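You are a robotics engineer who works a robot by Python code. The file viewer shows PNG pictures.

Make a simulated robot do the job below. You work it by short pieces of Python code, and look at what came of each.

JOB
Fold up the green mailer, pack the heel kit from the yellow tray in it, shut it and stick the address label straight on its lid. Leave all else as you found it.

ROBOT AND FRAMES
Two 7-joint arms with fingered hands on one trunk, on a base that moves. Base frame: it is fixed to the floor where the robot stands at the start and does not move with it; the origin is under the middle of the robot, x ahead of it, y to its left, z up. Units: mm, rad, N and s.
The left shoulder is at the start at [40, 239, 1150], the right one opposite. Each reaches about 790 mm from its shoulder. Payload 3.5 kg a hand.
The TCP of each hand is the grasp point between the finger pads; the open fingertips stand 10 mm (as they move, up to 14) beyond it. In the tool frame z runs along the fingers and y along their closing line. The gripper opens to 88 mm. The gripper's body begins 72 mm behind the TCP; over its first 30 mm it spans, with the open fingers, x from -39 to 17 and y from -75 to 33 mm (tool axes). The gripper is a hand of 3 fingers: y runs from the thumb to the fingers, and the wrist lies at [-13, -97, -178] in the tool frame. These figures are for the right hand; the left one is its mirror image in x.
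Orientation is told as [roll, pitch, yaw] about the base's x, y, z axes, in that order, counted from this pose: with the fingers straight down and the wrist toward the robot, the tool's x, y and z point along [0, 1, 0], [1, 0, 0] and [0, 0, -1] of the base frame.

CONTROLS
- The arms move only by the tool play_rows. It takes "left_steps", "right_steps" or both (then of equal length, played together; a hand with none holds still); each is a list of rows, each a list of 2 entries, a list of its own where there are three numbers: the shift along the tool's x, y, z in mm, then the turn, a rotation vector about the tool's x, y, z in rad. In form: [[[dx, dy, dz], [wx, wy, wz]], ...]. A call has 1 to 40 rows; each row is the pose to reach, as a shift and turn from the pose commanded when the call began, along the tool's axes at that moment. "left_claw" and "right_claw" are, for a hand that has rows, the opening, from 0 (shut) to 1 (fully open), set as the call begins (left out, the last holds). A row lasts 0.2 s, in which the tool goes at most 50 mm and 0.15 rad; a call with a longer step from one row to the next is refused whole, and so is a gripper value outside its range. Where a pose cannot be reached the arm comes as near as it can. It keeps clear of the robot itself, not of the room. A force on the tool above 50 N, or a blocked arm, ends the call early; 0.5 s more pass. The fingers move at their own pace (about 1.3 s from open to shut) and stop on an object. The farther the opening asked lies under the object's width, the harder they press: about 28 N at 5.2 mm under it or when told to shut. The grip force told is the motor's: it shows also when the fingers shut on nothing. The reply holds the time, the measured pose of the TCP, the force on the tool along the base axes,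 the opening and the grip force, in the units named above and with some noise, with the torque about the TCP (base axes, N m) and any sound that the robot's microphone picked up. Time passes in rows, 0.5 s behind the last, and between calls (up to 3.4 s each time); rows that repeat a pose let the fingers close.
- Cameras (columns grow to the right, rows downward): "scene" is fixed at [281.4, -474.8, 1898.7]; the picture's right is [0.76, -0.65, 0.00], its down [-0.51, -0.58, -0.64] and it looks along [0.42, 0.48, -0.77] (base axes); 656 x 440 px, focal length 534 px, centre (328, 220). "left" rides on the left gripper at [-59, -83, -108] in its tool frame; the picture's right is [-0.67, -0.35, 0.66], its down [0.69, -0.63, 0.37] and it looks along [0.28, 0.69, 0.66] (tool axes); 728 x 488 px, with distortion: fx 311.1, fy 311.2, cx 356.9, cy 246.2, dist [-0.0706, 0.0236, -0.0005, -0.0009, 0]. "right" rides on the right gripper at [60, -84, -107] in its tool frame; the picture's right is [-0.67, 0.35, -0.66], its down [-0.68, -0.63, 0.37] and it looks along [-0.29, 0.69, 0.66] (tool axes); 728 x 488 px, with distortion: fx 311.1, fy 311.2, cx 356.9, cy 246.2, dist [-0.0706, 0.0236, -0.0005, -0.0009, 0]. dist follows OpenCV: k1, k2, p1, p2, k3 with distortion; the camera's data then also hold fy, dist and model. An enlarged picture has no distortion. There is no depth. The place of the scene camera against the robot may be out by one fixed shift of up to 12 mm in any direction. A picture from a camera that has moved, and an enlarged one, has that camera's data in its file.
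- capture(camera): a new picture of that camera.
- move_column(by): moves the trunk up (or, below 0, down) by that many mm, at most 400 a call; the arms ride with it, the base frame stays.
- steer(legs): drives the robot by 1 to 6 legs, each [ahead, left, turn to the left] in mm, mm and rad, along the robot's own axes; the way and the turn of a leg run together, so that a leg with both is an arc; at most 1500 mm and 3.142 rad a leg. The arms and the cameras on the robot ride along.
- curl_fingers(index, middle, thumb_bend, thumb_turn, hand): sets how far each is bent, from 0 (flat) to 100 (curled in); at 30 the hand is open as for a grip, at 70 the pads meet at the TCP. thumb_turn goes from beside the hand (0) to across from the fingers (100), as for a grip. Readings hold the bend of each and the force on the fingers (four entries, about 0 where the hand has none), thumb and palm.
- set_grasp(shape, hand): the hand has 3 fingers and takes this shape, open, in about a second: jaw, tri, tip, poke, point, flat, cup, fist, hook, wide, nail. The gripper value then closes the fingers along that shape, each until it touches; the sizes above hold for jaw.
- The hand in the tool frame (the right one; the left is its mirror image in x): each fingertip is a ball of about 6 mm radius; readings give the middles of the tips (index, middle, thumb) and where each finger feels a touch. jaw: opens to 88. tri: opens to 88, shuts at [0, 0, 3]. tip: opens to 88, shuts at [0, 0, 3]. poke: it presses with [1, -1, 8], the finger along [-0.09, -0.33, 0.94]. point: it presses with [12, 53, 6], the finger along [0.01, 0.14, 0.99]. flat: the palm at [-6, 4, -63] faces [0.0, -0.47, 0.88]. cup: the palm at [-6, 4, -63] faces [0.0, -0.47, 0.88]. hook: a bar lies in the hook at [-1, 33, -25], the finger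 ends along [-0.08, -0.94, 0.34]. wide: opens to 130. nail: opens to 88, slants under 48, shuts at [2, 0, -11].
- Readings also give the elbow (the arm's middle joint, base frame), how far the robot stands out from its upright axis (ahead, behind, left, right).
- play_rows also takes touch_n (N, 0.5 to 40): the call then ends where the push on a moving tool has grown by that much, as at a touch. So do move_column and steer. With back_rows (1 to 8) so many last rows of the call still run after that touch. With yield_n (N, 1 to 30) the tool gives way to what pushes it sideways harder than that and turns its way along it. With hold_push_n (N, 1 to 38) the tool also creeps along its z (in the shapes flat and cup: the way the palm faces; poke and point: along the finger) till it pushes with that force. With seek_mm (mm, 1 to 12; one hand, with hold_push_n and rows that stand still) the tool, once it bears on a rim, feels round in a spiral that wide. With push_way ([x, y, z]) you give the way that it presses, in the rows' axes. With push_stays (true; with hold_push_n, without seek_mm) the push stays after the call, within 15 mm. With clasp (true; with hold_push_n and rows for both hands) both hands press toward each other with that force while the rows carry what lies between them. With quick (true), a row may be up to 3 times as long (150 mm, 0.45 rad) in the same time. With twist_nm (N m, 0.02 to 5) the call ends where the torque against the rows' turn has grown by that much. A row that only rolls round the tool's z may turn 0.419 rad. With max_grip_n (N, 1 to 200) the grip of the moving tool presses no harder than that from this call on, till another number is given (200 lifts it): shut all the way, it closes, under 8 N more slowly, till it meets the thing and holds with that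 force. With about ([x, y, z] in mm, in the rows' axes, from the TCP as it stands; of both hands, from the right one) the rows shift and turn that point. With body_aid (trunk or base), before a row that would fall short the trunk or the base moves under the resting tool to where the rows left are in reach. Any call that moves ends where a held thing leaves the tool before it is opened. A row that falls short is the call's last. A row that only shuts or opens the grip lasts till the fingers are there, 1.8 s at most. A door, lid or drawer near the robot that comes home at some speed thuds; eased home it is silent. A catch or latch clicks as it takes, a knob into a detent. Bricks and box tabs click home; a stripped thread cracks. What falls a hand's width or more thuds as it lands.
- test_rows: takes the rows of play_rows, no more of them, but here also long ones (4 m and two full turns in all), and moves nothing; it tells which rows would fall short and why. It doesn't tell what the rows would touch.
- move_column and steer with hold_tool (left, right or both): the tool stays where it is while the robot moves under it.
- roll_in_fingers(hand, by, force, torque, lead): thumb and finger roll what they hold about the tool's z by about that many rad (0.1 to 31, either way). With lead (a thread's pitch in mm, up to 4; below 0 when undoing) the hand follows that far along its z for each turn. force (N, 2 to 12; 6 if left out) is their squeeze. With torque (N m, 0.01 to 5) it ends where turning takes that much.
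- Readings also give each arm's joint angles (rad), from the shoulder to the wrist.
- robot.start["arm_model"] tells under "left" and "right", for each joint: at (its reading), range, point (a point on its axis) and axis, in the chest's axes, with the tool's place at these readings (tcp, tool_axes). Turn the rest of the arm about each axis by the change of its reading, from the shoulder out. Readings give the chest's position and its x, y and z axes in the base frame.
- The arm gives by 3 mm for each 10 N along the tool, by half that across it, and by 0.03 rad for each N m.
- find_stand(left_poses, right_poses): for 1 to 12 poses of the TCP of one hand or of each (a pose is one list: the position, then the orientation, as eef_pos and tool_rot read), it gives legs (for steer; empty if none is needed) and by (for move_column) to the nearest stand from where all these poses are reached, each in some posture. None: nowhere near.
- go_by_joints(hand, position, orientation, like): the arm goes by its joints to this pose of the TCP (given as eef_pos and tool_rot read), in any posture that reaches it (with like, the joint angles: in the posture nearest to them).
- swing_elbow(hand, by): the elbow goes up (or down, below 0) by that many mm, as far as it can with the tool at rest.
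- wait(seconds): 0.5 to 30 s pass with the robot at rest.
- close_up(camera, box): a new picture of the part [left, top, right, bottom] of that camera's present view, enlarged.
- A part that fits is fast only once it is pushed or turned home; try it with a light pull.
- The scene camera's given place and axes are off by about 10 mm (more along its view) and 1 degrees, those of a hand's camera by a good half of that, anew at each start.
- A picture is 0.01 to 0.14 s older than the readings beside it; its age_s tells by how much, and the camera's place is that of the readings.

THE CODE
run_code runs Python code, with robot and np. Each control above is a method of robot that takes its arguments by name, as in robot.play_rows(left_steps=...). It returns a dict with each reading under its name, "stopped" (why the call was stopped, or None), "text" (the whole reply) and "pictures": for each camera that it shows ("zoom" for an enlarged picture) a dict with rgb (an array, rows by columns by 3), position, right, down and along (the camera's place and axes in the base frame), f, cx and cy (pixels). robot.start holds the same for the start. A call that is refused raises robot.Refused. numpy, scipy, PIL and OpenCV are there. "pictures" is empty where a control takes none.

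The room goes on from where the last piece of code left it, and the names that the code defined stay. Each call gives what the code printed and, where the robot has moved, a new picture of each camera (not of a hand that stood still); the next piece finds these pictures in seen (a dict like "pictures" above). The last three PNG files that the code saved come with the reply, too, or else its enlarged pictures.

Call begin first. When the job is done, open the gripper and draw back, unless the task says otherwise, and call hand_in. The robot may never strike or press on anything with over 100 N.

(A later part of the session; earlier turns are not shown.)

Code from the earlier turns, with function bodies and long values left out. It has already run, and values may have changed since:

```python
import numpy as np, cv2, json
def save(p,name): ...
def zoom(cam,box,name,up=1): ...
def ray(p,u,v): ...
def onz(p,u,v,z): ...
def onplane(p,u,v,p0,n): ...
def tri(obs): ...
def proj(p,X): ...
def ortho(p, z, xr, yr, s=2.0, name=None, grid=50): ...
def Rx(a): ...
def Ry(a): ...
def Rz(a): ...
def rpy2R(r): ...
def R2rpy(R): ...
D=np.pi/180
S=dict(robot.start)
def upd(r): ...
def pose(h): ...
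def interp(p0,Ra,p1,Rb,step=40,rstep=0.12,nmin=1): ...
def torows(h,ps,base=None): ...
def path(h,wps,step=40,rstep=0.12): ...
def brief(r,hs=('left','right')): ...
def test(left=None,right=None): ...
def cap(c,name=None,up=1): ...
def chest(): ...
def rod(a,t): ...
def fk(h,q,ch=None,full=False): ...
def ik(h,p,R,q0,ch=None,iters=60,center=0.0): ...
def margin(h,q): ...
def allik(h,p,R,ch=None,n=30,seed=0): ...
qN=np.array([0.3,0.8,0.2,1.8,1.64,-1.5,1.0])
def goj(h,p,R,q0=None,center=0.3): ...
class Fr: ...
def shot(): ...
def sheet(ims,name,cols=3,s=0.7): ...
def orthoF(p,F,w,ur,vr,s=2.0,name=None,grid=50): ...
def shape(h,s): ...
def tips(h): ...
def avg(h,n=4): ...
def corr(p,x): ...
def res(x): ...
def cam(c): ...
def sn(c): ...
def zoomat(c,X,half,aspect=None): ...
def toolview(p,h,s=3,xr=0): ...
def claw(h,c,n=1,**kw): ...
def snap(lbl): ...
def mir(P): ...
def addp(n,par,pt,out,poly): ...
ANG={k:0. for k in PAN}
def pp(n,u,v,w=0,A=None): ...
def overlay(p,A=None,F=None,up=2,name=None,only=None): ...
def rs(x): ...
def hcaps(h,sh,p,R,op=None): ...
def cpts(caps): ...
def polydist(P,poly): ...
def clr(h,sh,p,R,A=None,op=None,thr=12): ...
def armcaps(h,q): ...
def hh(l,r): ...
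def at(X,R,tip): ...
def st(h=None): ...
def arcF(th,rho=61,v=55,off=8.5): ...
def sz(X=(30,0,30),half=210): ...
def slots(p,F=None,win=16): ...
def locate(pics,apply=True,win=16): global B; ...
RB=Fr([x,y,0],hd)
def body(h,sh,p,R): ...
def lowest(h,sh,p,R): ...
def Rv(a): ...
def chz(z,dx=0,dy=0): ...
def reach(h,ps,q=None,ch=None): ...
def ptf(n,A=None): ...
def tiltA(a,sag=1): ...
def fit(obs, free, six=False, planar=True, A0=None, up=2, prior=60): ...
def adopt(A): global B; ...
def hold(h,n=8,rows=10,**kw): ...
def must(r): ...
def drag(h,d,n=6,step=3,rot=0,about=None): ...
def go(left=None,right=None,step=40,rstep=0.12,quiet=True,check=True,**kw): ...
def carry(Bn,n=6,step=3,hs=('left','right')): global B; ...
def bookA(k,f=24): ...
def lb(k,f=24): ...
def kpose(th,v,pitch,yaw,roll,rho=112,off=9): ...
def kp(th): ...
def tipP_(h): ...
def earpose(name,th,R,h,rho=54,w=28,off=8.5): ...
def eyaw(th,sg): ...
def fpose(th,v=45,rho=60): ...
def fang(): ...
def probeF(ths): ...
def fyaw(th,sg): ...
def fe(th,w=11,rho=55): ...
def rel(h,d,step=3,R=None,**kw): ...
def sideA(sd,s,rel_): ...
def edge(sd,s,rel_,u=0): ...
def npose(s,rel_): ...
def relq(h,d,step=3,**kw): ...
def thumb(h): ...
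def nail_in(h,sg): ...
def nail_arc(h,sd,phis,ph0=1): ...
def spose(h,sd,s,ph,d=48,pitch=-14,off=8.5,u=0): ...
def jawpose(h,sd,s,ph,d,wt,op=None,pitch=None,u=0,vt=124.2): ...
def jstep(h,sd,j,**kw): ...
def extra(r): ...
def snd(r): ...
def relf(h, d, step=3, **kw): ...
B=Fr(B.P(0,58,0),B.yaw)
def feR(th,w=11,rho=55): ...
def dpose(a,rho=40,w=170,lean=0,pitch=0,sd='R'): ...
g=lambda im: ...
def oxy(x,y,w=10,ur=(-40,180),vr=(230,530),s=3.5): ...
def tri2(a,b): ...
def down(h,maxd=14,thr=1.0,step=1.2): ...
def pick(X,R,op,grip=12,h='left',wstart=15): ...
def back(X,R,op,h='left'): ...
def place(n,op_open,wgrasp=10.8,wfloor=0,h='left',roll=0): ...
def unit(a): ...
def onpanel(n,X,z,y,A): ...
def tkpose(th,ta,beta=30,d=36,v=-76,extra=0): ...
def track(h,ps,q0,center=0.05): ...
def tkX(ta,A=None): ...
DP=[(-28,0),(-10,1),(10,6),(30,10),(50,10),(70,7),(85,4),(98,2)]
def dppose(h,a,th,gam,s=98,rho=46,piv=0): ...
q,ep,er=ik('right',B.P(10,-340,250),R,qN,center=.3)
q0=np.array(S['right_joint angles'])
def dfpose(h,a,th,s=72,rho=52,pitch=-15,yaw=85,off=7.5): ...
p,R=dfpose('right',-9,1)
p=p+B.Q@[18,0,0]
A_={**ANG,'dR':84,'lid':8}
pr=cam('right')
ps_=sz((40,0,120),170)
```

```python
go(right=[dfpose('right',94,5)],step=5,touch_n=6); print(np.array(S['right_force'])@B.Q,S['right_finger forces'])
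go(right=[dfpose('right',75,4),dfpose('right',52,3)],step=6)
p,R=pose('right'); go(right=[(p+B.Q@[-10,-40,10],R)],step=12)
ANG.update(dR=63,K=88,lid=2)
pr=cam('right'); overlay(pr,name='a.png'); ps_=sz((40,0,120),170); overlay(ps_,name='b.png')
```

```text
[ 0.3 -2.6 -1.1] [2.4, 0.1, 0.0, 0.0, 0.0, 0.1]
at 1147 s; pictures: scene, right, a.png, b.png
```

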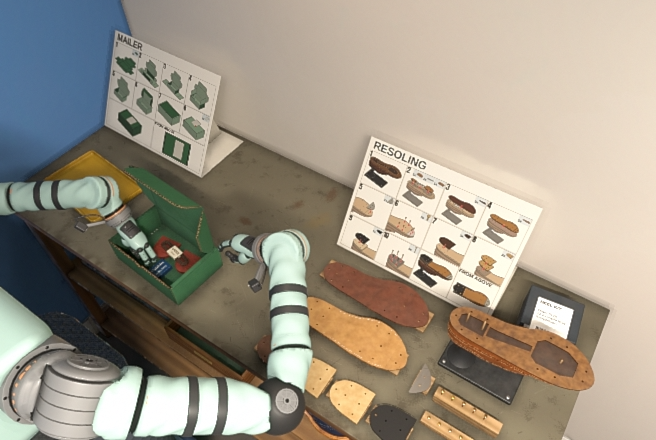

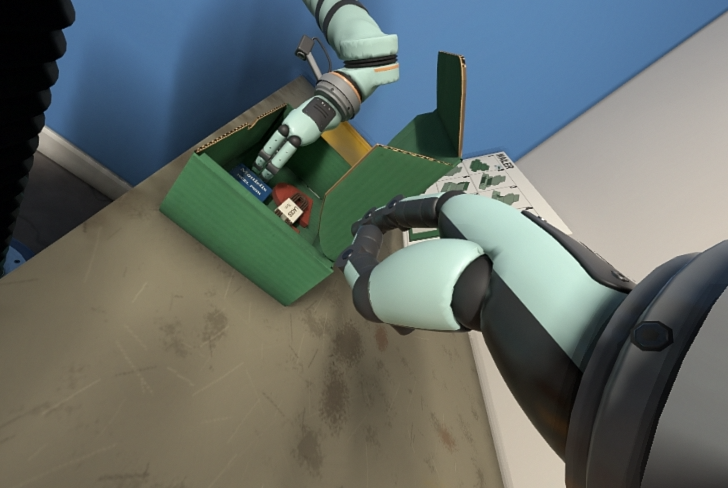

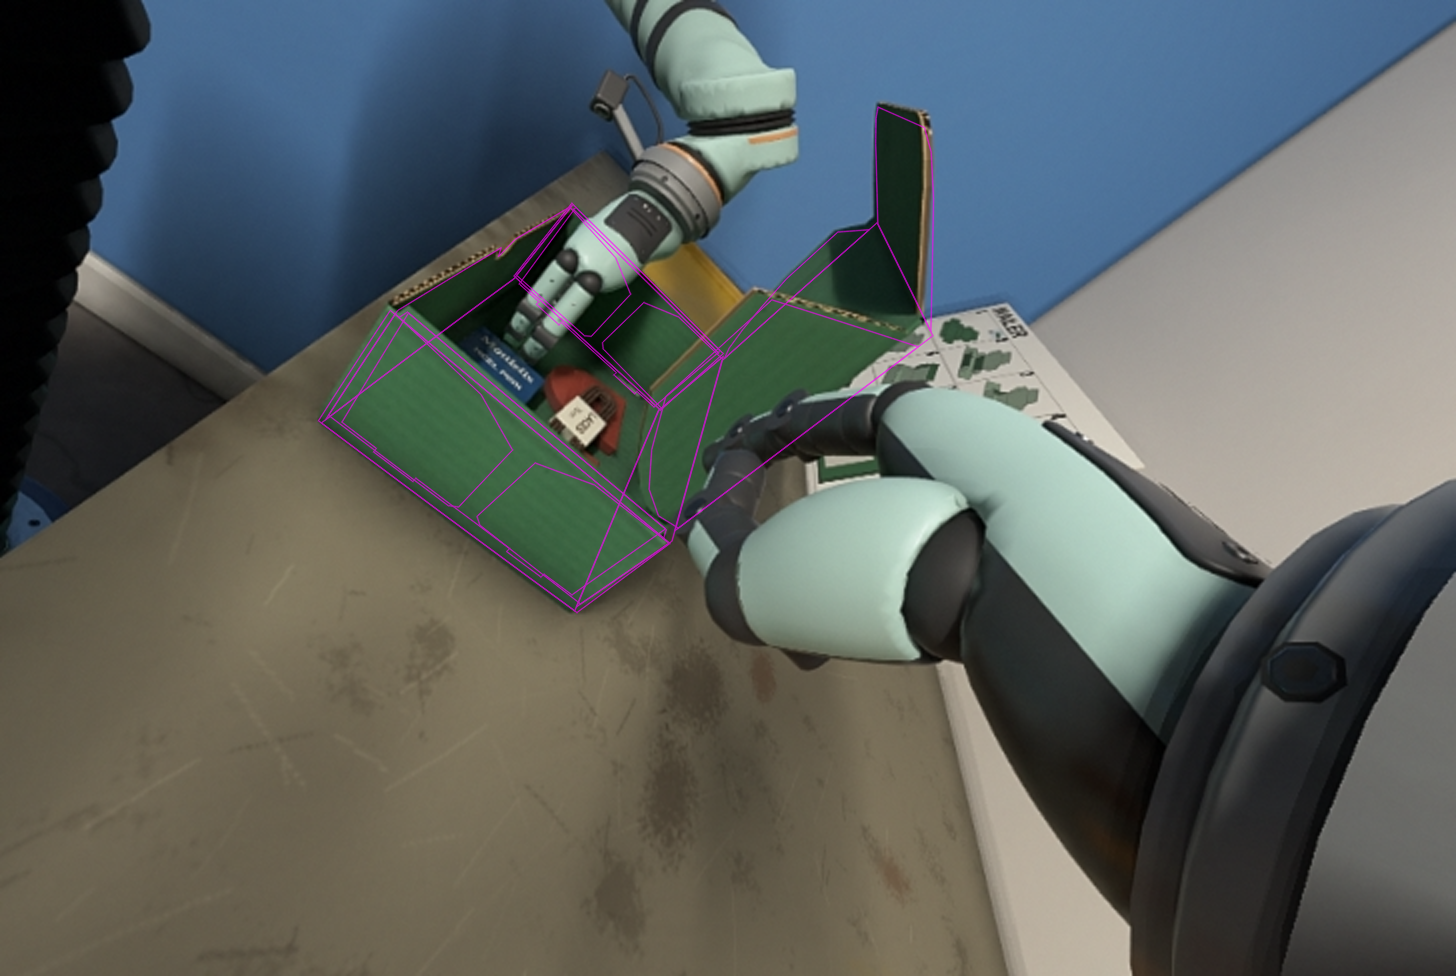

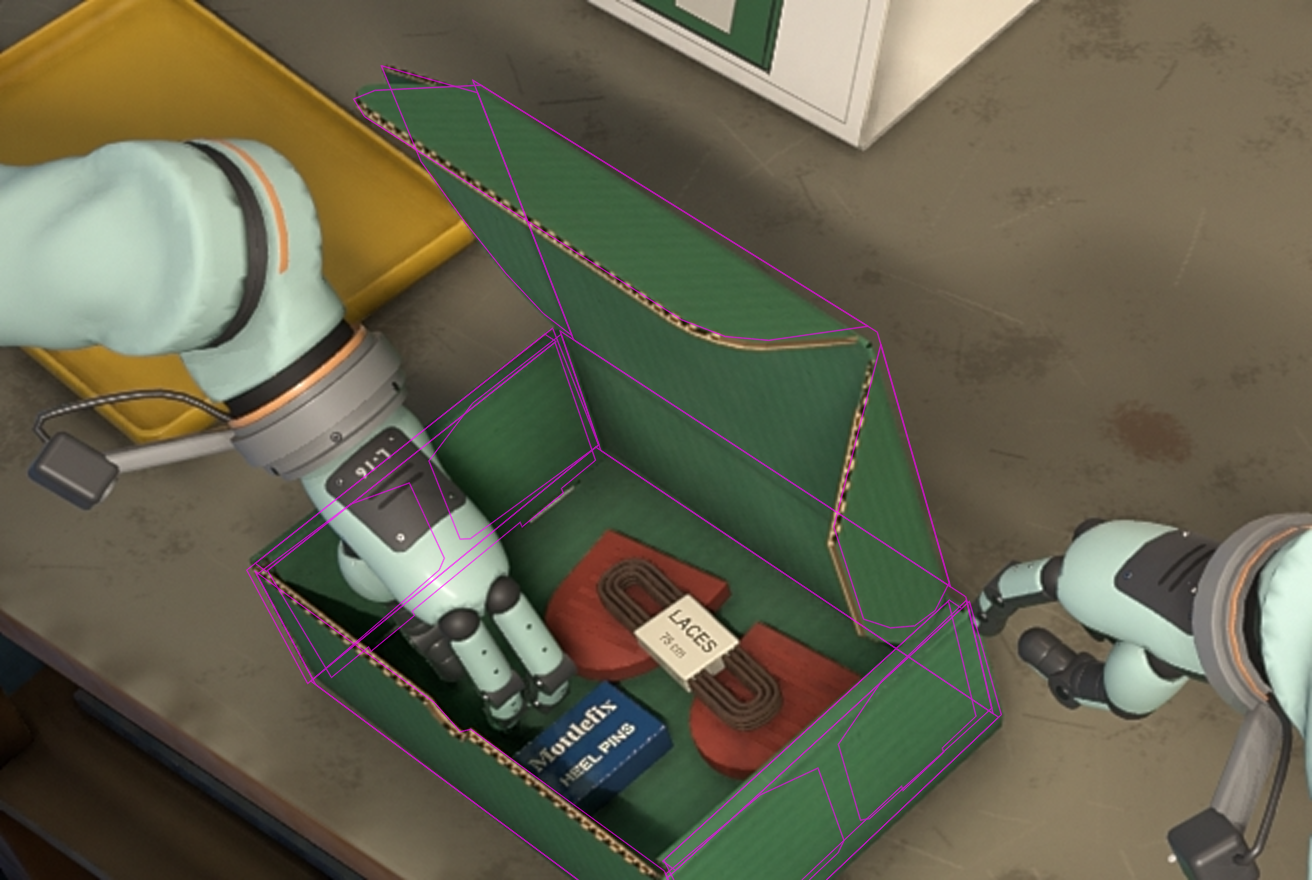

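```python
ANG.update(dR=62,tuck=53)
Lc=hcaps('left','jaw',*pose('left'),op=0.25)
for yaw in (88,75,62):
    R=B.R(0,0,yaw); p=B.P(-38,-56,9)
    print(yaw,clr('right','jaw',p,R,op=.2,thr=30),clr('right','jaw',p+[0,0,95],R,op=.2,thr=30),body('right','jaw',p,R),hh(Lc,hcaps('right','jaw',p,R,.2)),ik('right',p,R,qN,center=.3)[0].round(2))
orthoF(ps_,B,10,(-90,90),(-130,130),s=3.5,name='a.png',grid=25)
```

```text
88 {'base': ('m2', 0.0), 'F': ('t0', 18.2), 'eFR': ('t0', 18.8), 'SR': ('t0', 21.8), 'TR': ('t0', 19.2), 'IR': ('t0', 12.8), 'dR': ('wrist', 5.5)} {'tuck': ('wrist', 23.9)} ('cam', 156) ('palm', 'palm', 32.0) [ 0.8  0.4 -0.9  1.7  1.4 -1.4 -0. ]
75 {'base': ('m2', 0.0), 'F': ('t0', 14.0), 'eFR': ('t0', 20.1), 'SR': ('t0', 23.1), 'TR': ('t0', 20.6), 'IR': ('t0', 14.1), 'dR': ('wrist', 22.8)} {} ('cam', 138) ('palm', 'palm', 32.2) [ 0.8  0.4 -0.9  1.8  1.2 -1.4  0.3]
62 {'base': ('m2', 0.0), 'F': ('t0', 9.6), 'eFR': ('t0', 22.5), 'SR': ('t0', 25.5), 'TR': ('palm', 21.0), 'IR': ('t0', 16.5)} {} ('cam', 125) ('palm', 'palm', 33.4) [ 0.7  0.4 -0.9  1.9  1.1 -1.4  0.6]
at 1147 s; pictures: a.png
```

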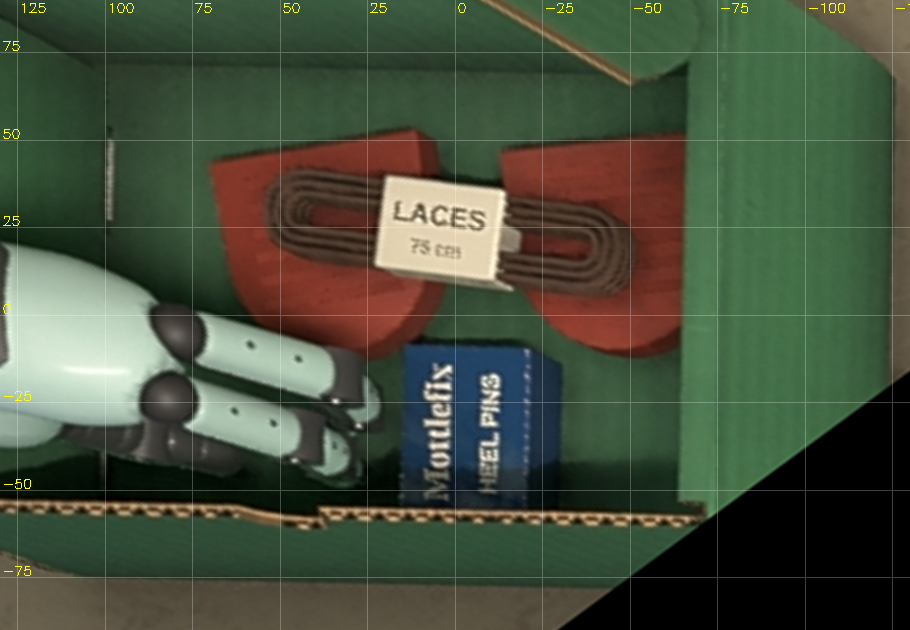

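```python
RP=(B.P(-40,-57,9),B.R(0,-0.5,75))
shape('right','jaw'); claw('right',0.2,n=3,max_grip_n=28)
wps=[(B.P(-45,-200,125),RP[1]),(B.P(-40,-57,108),RP[1])]
print([c for pp_,RR in path('right',wps,20,.1) for c in [clr('right','jaw',pp_,RR,op=.2,thr=12)] if c])
go(right=wps,step=25); go(right=[(B.P(-40,-57,18),RP[1])],step=10,touch_n=4)
hold('right',17,rows=10)
relf('left',[0,0,8],4); relf('left',[0,0,98],15)
go(left=[(B.P(-30,215,125),B.R(0,-10,-80))],step=25)
shape('left','point')
p,R=dfpose('left',1,2,yaw=78); p=p+B.Q@[18,0,0]
wps=[(B.P(20,262,135),B.R(0,-15,-78)),(p+B.Q@[0,45,5],R),(p,R)]
ps=path('left',wps,20,.1); print([c for pp_,RR in ps for c in [clr('left','point',pp_,RR,thr=12)] if c]); test(left=ps)
print(max((RB.inv(cpts(hcaps('left','point',pp_,RR))[0])[:,1]+42).max() for pp_,RR in ps))
pl=cam('left'); overlay(pl,name='a.png'); overlay(cam('right'),name='b.png')
```

```text
right jaw [[4.9, 45.9, 3.2], [-9.0, 41.5, 3.4], [0.9, -46.6, 1.7]] [33.0, 37.0, 33.0, 96.0]
[]
right B: [-40.6 -58.5   8.8] rpy [-0.1 -0.2 75.4] tips [[-41.7, -42.6, 6.4], [-28.7, -47.7, 6.3], [-45.2, -73.8, 7.1]] F [-0.6 -2.6 18.9] ff [0.1, 0.0, 0.0, 0.0, 19.0, 0.0]
left point [[-11.6, 52.9, -0.8], [7.8, -7.6, -43.0], [-16.0, 28.4, -23.2]] [28.0, 96.0, 100.0, 66.0]
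[]
every row is in reach
left fingertips at the last pose, as now bent (base frame): [[540.0, 559.0, 949.0], [534.0, 631.0, 973.0], [527.0, 585.0, 966.0]]
527.4512231784765
at 1167 s; pictures: scene, right, left, a.png, b.png
```

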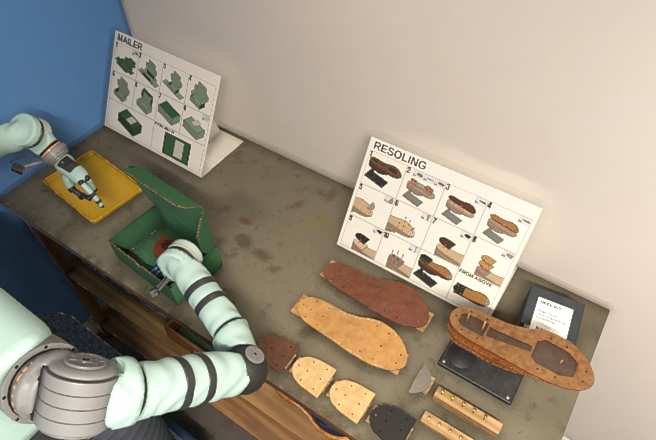

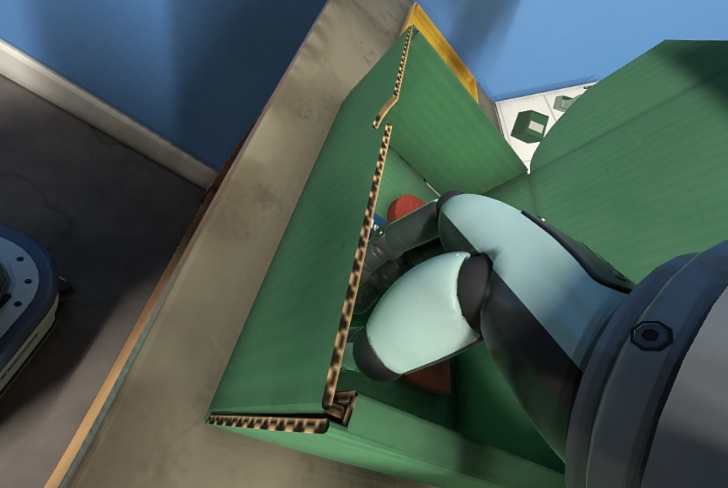

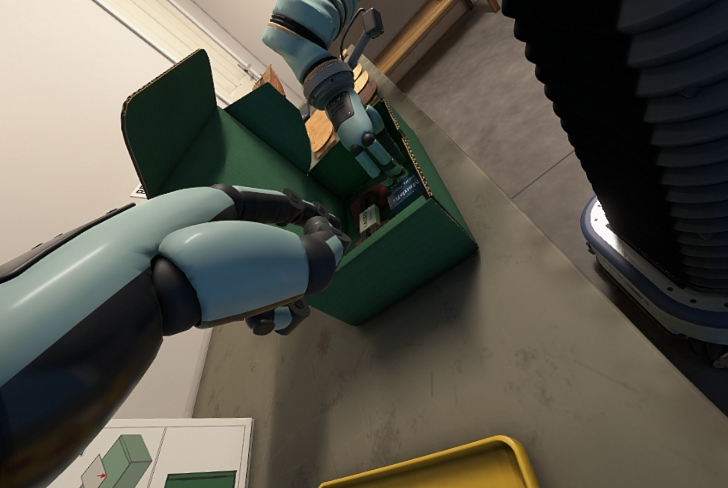

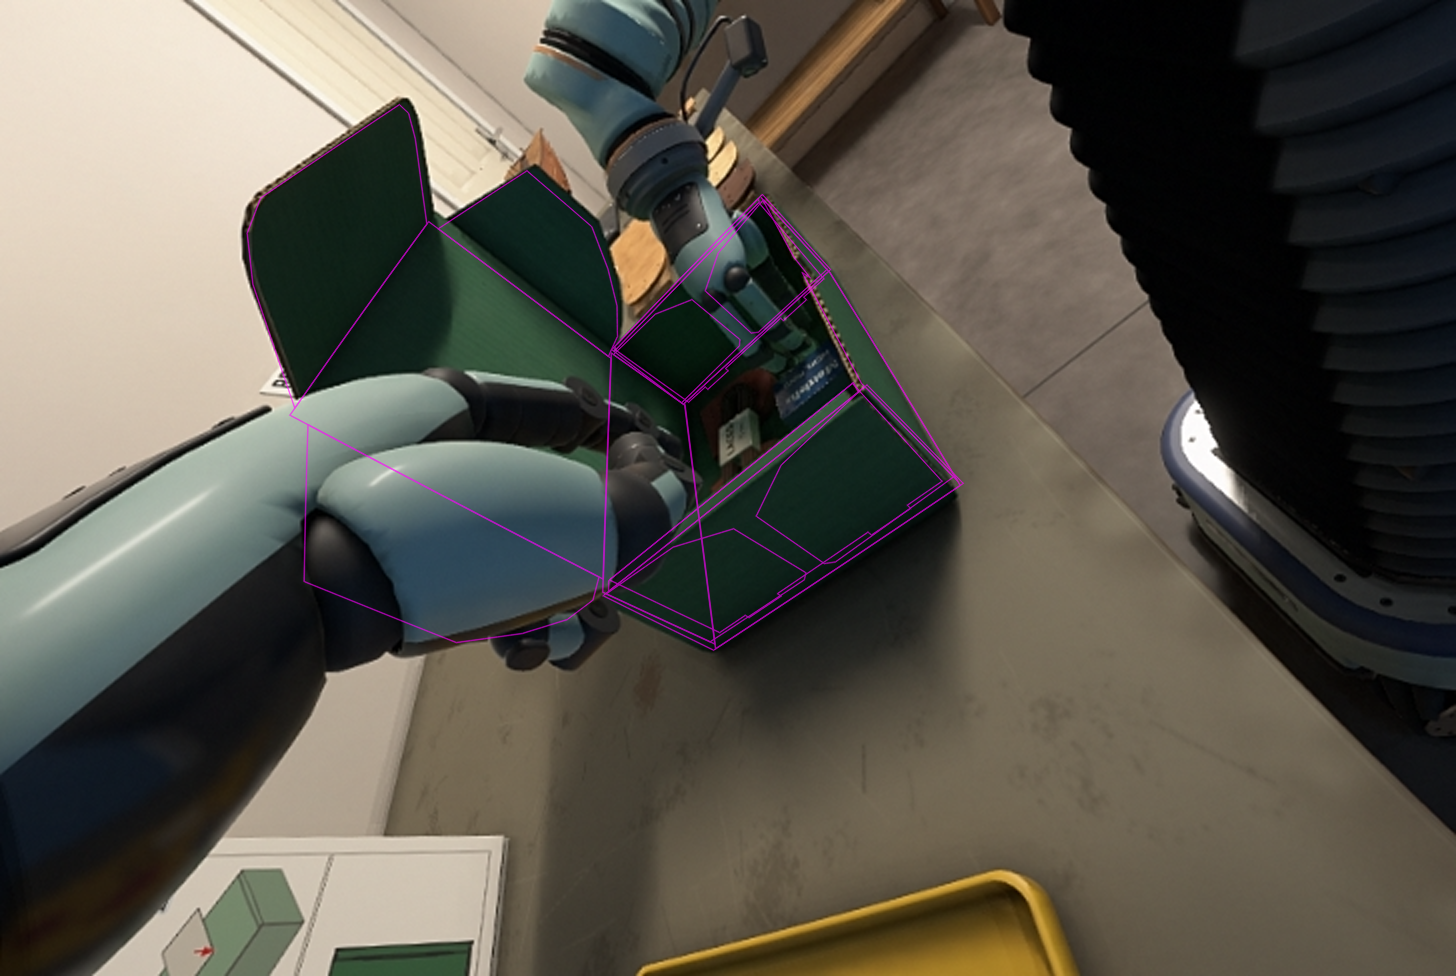

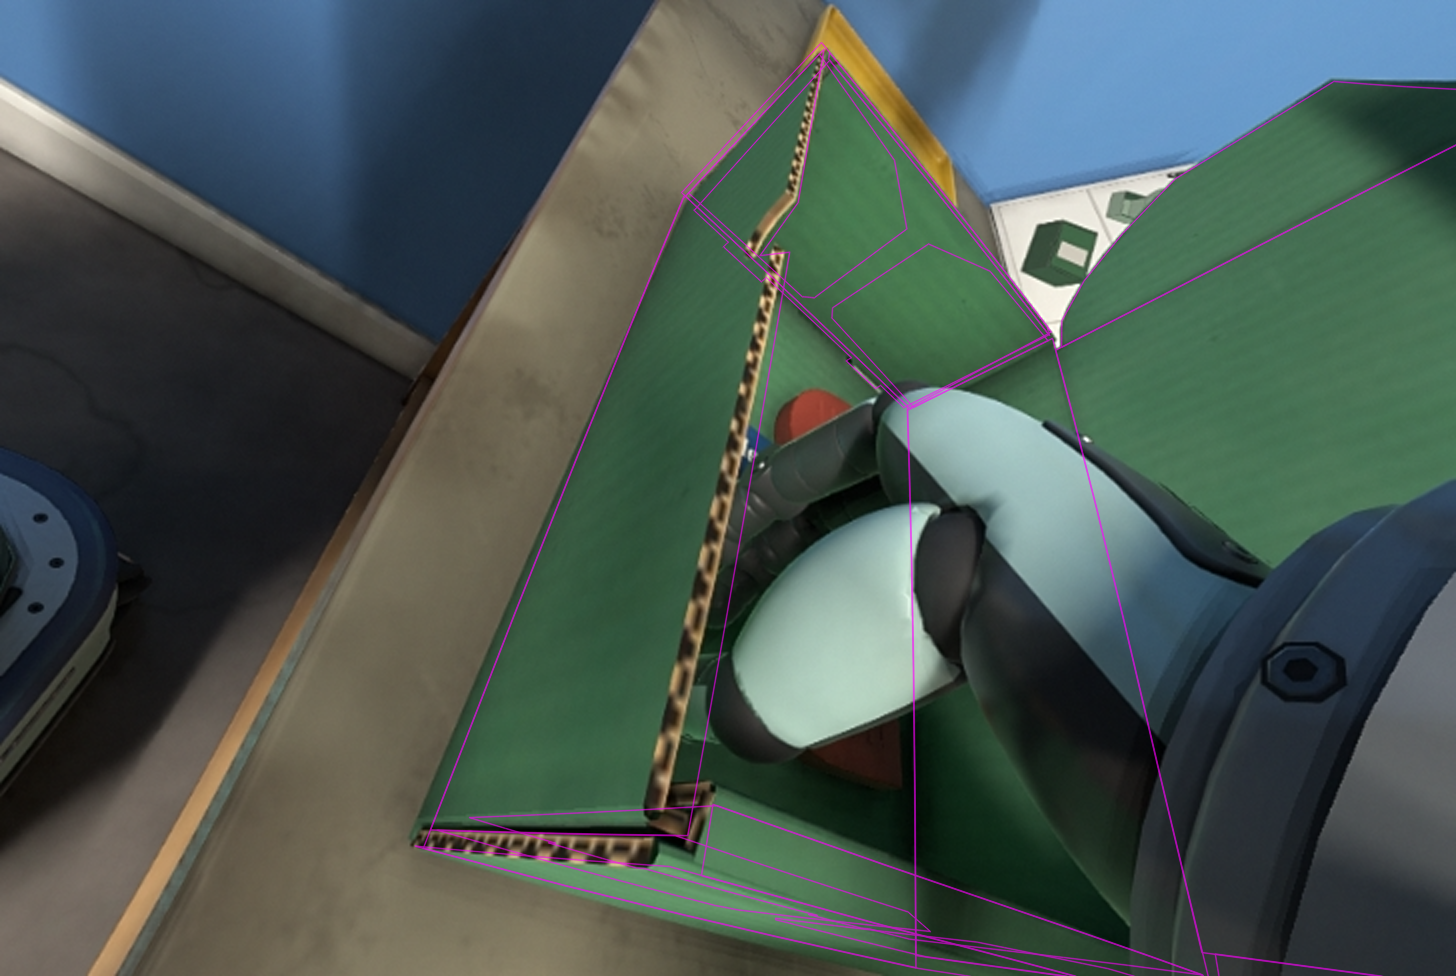

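```python
go(left=wps[:2],step=25); go(left=wps[2:],step=10,touch_n=3)
for a,th in ((1,2),(15,7),(32,11),(52,11),(72,8),(85,6),(93,4)):
    go(left=[dfpose('left',a,th,yaw=80,s=68)],step=5,touch_n=6); print(a,np.array(S['left_force'])@B.Q,S['left_finger forces'],B.inv(tips('left')[0]),np.array(S['right_force'])@B.Q)
A_={**ANG,'dL':93,'lid':4}
overlay(cam('right'),A=A_,name='a.png'); overlay(sz((40,0,120),170),A=A_,name='b.png')
go(left=[dfpose('left',75,4,yaw=80),dfpose('left',52,3,yaw=80)],step=6)
p,R=pose('left'); go(left=[(p+B.Q@[-10,40,10],R)],step=12)
ANG.update(dL=62)
pl=cam('left'); overlay(pl,name='c.png')
```

```text
1 [0.8 0.7 0.4] [0.6, 0.0, 0.1, 0.1, 0.0, 0.0] [ 81.7 157.2 141.1] [-2.9 -6.6 16.8]
15 [ 1.3 -0.5  0.4] [1.4, 0.0, 0.0, 0.1, 0.0, 0.0] [ 65.6 157.6 136.9] [-0.7  0.7 17.9]
32 [1.4 2.2 1.5] [2.8, 0.0, 0.1, 0.0, 0.0, 0.1] [ 43.  154.7 138.4] [ 0.   1.9 15.8]
52 [0.8 2.4 0.8] [3.1, 0.0, 0.1, 0.0, 0.0, 0.0] [ 31.2 141.4 133.5] [-3.  -1.1 16.7]
72 [2.  1.8 0.7] [3.0, 0.1, 0.1, 0.1, 0.0, 0.0] [ 23.  128.7 134.4] [-4.2 -4.6 17.1]
85 [1.2 2.3 0.5] [2.8, 0.0, 0.0, 0.0, 0.1, 0.0] [ 18.9 115.9 136.9] [-0.2 -3.2 18.3]
93 [-0.1  2.1  0.7] [2.1, 0.0, 0.1, 0.0, 0.0, 0.1] [ 22.7 110.2 139.4] [ 0.3 -1.1 16.2]
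at 1186 s; pictures: scene, left, a.png, b.png, c.png
```

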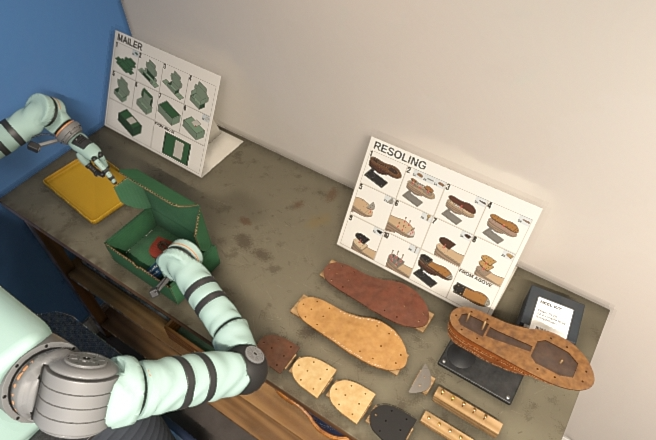

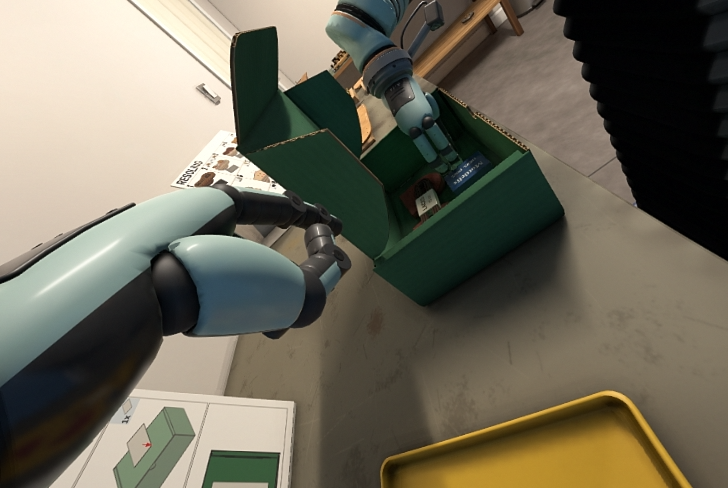

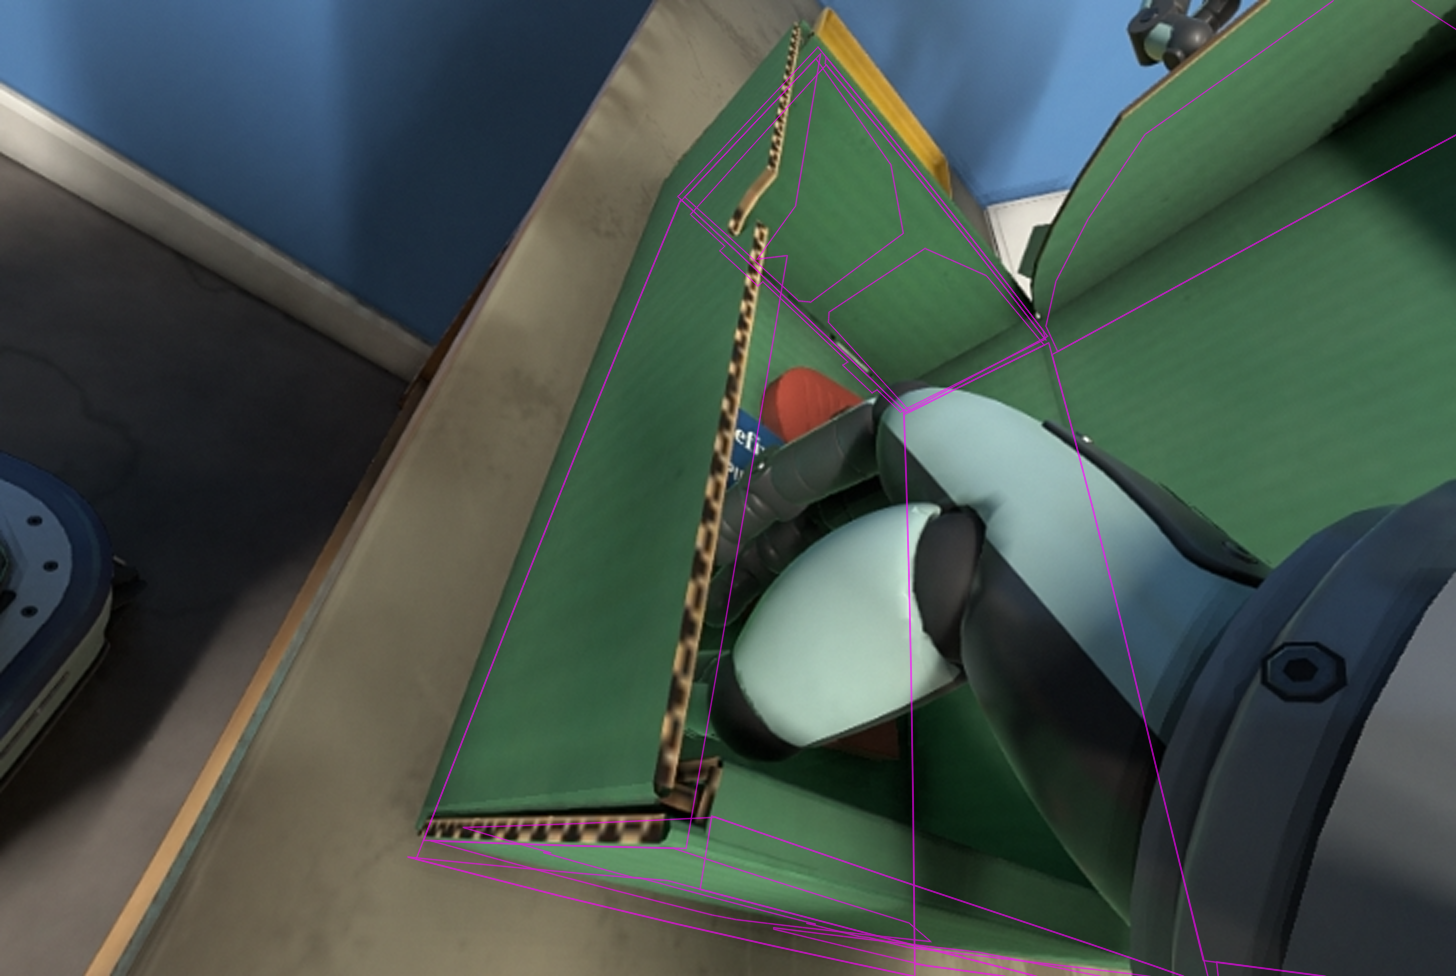

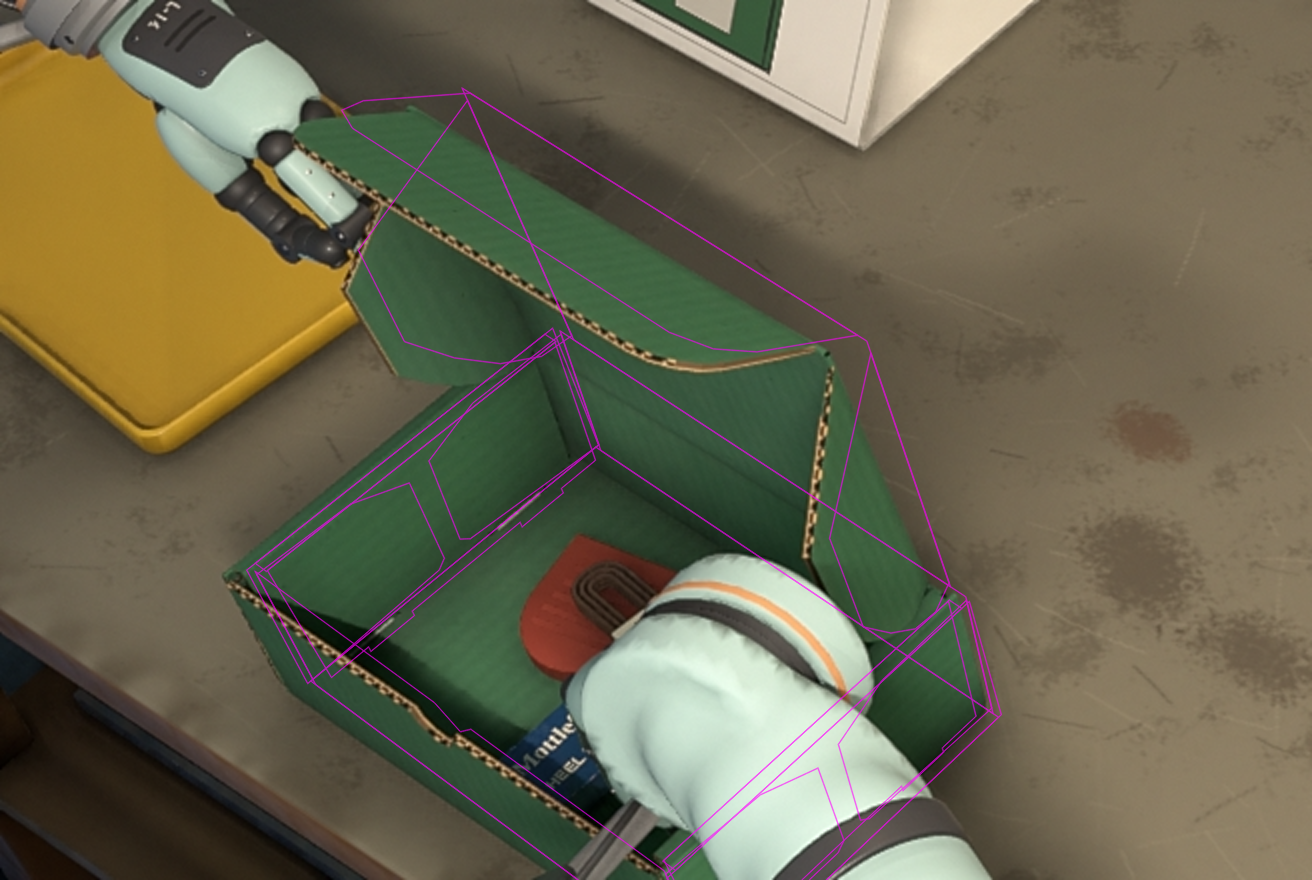

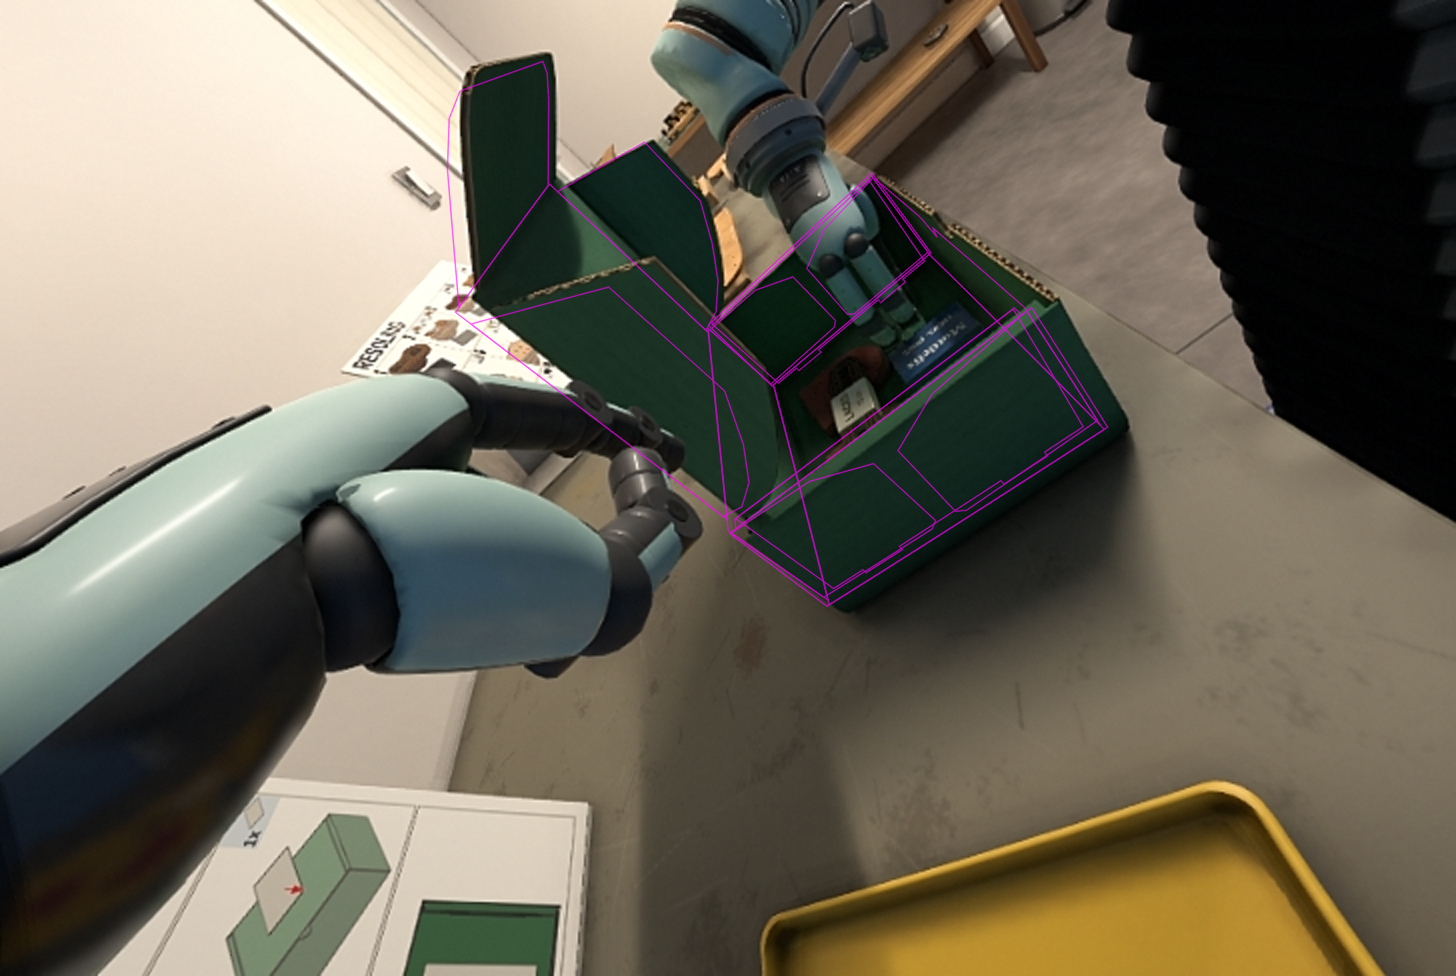

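```python
pr=cam('right'); ps_=sz((20,0,100),170)
A=fit([(pl,'F',(-147,112.5),(1057,299)),(pl,'F',(-147,-112.5),(878,176)),(pl,'SL',(-75.5,117),(1128,428)),(pl,'dL',(262,168),(653,259)),(pl,'dR',(262,-168),(653,141)),(pl,'lid',(290.5,104.5),(476,300)),(pl,'tuck',(358.5,-80),(545,55)),(pl,'tuck',(358.5,80),(472,69)),(pr,'F',(-147,112.5),(798,24)),(pr,'F',(-147,-112.5),(665,790))],['lid','tuck','dL','dR'])
adopt(A)
overlay(pl,name='a.png'); overlay(pr,name='b.png'); overlay(sz((20,0,100),170),name='c.png')
```

```text
base [-6.1  7.3  1.3] {'lid': 3.5, 'tuck': 51.0, 'dL': 69.1, 'dR': 61.2} res [2.3 1.5 4.6 3.7 1.2 4.3 3.  3.2 2.6 1.2]
[469.7 390.  804.3] 14.53 {'F': 90, 'K': 88, 'lid': 4, 'tuck': 51, 'eFL': 88, 'eKL': 88, 'SL': 90, 'TL': 90, 'IL': 90, 'dL': 69, 'eFR': 90, 'eKR': 90, 'SR': 90, 'TR': 90, 'IR': 90, 'dR': 61}
at 1186 s; pictures: a.png, b.png, c.png
```

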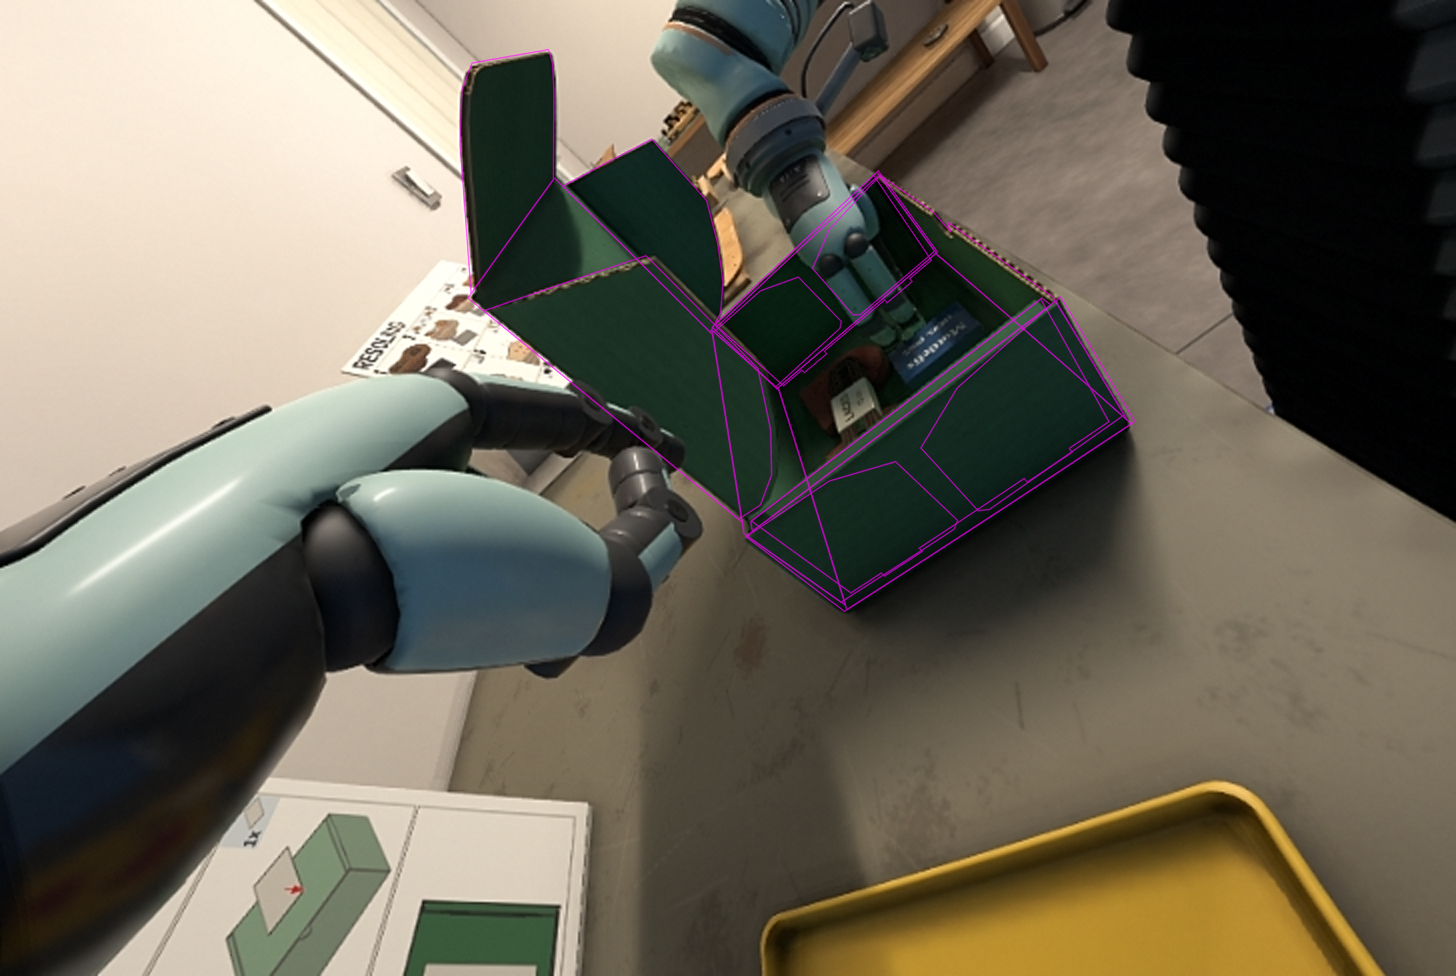

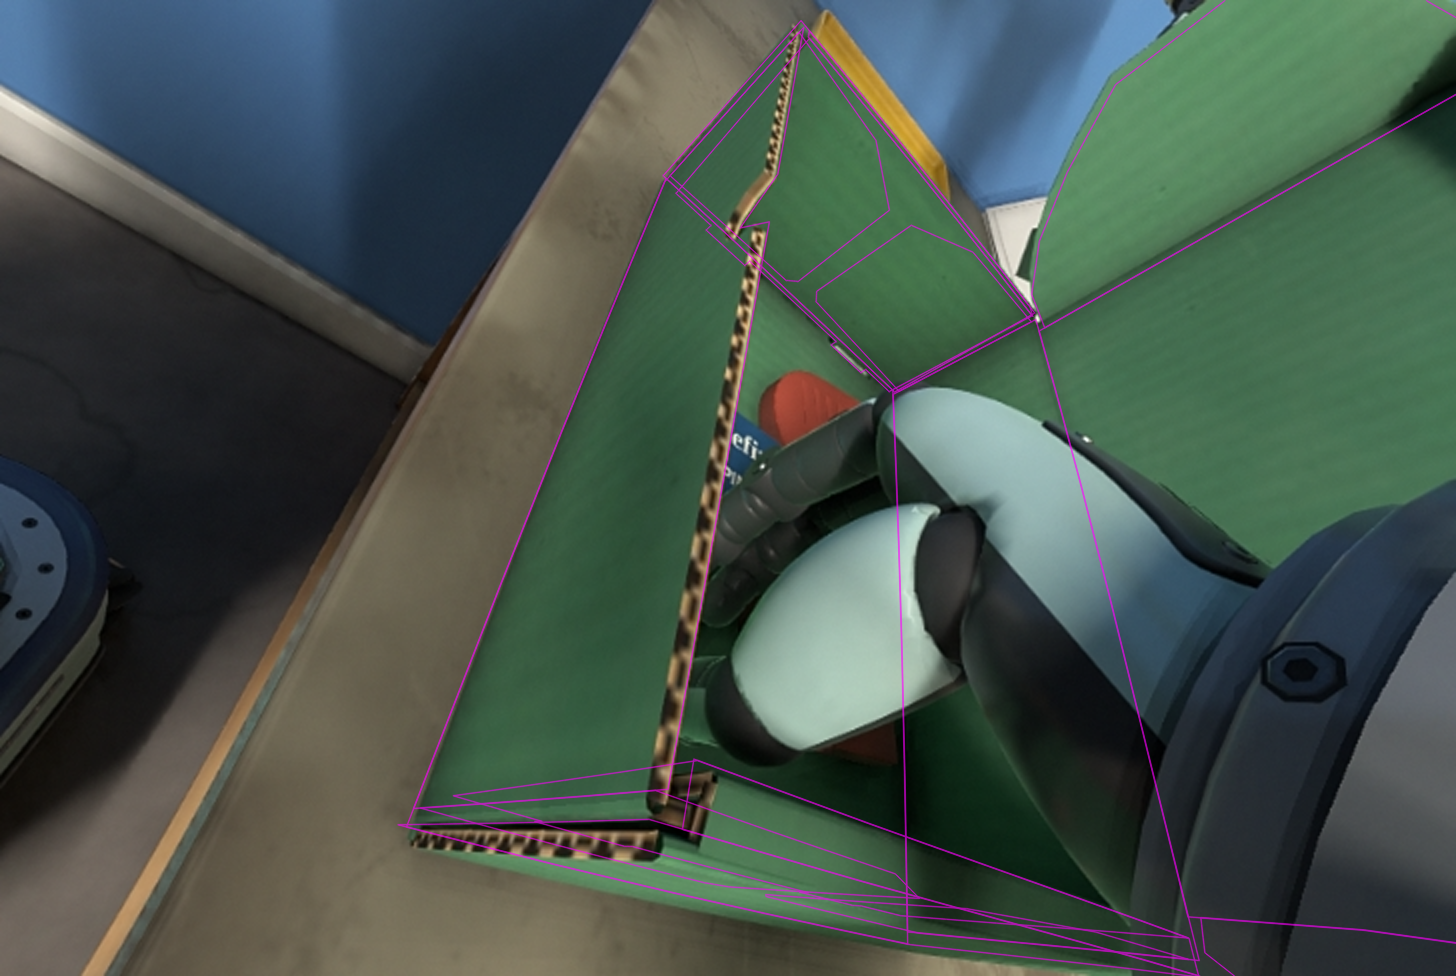

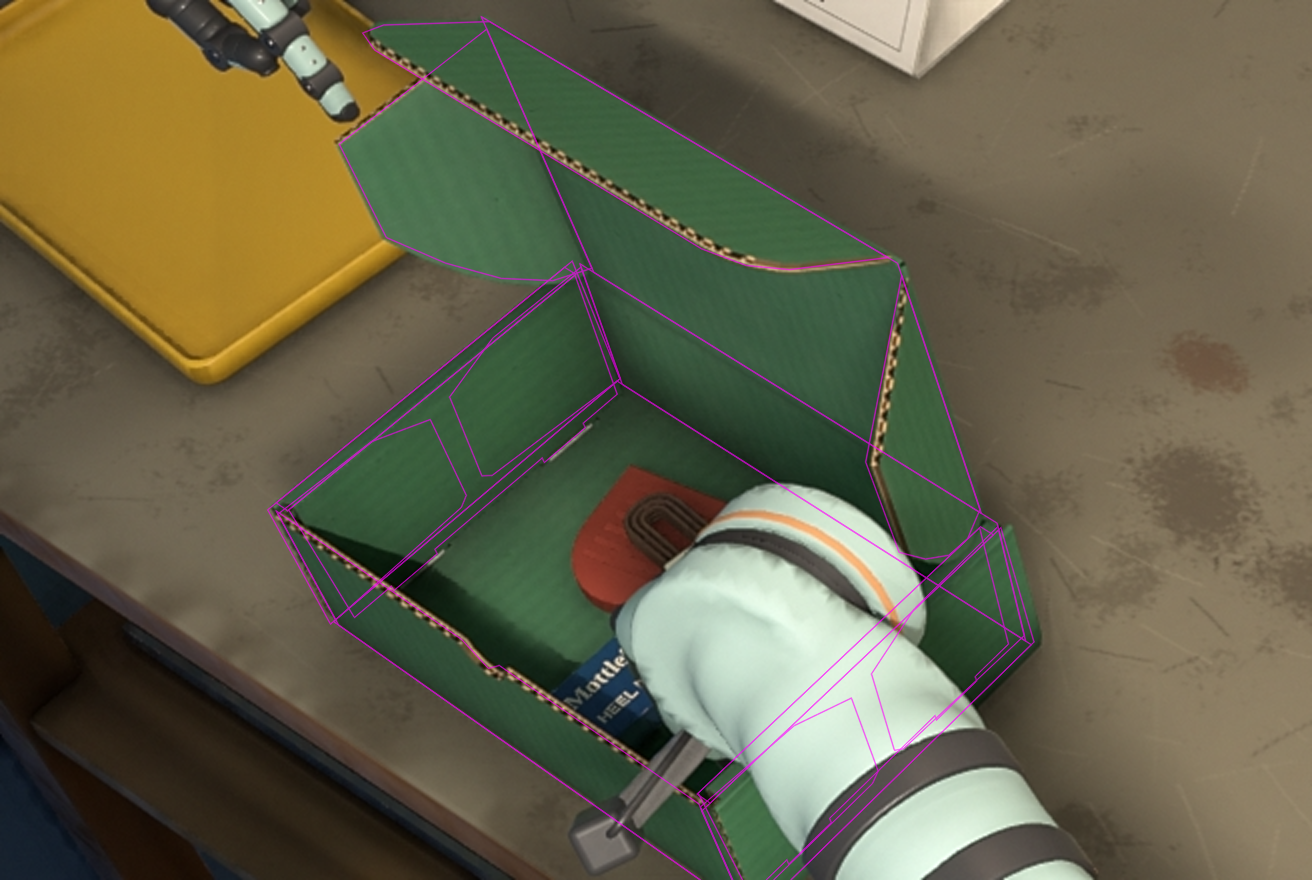

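```python
p,R=pose('left'); go(left=[(p+B.Q@[-10,25,25],R)],step=20)
shape('left','jaw'); claw('left',0.35,n=3,max_grip_n=22)
p,R=dppose('left',69,4,31)
wps=[(p-R[:,2]*62+B.Q@[0,70,0],R),(p-R[:,2]*62,R),(p,R)]
print([c for pp_,RR in path('left',wps,15,.1) for c in [clr('left','jaw',pp_,RR,op=.35,thr=9)] if c])
Rc=hcaps('right','jaw',*pose('right'),op=.2); print(min(hh(hcaps('left','jaw',pp_,RR,.35),Rc)[2] for pp_,RR in path('left',wps,30,.2)))
ps=path('left',wps+[dppose('left',95,4,31),dppose('left',94,28,31),dppose('left',92,52,31)],45,.14); print(len(ps)); test(left=ps)
```

```text
left jaw [[-5.0, 49.0, 2.5], [9.2, 46.6, 4.8], [-1.6, -47.1, 1.5]] [32.0, 33.0, 34.0, 97.0]
[]
155.0
21
every row is in reach
left fingertips at the last pose, as now bent (base frame): [[425.0, 463.0, 899.0], [427.0, 462.0, 913.0], [413.0, 504.0, 903.0]]
at 1190 s; pictures: scene, left
```

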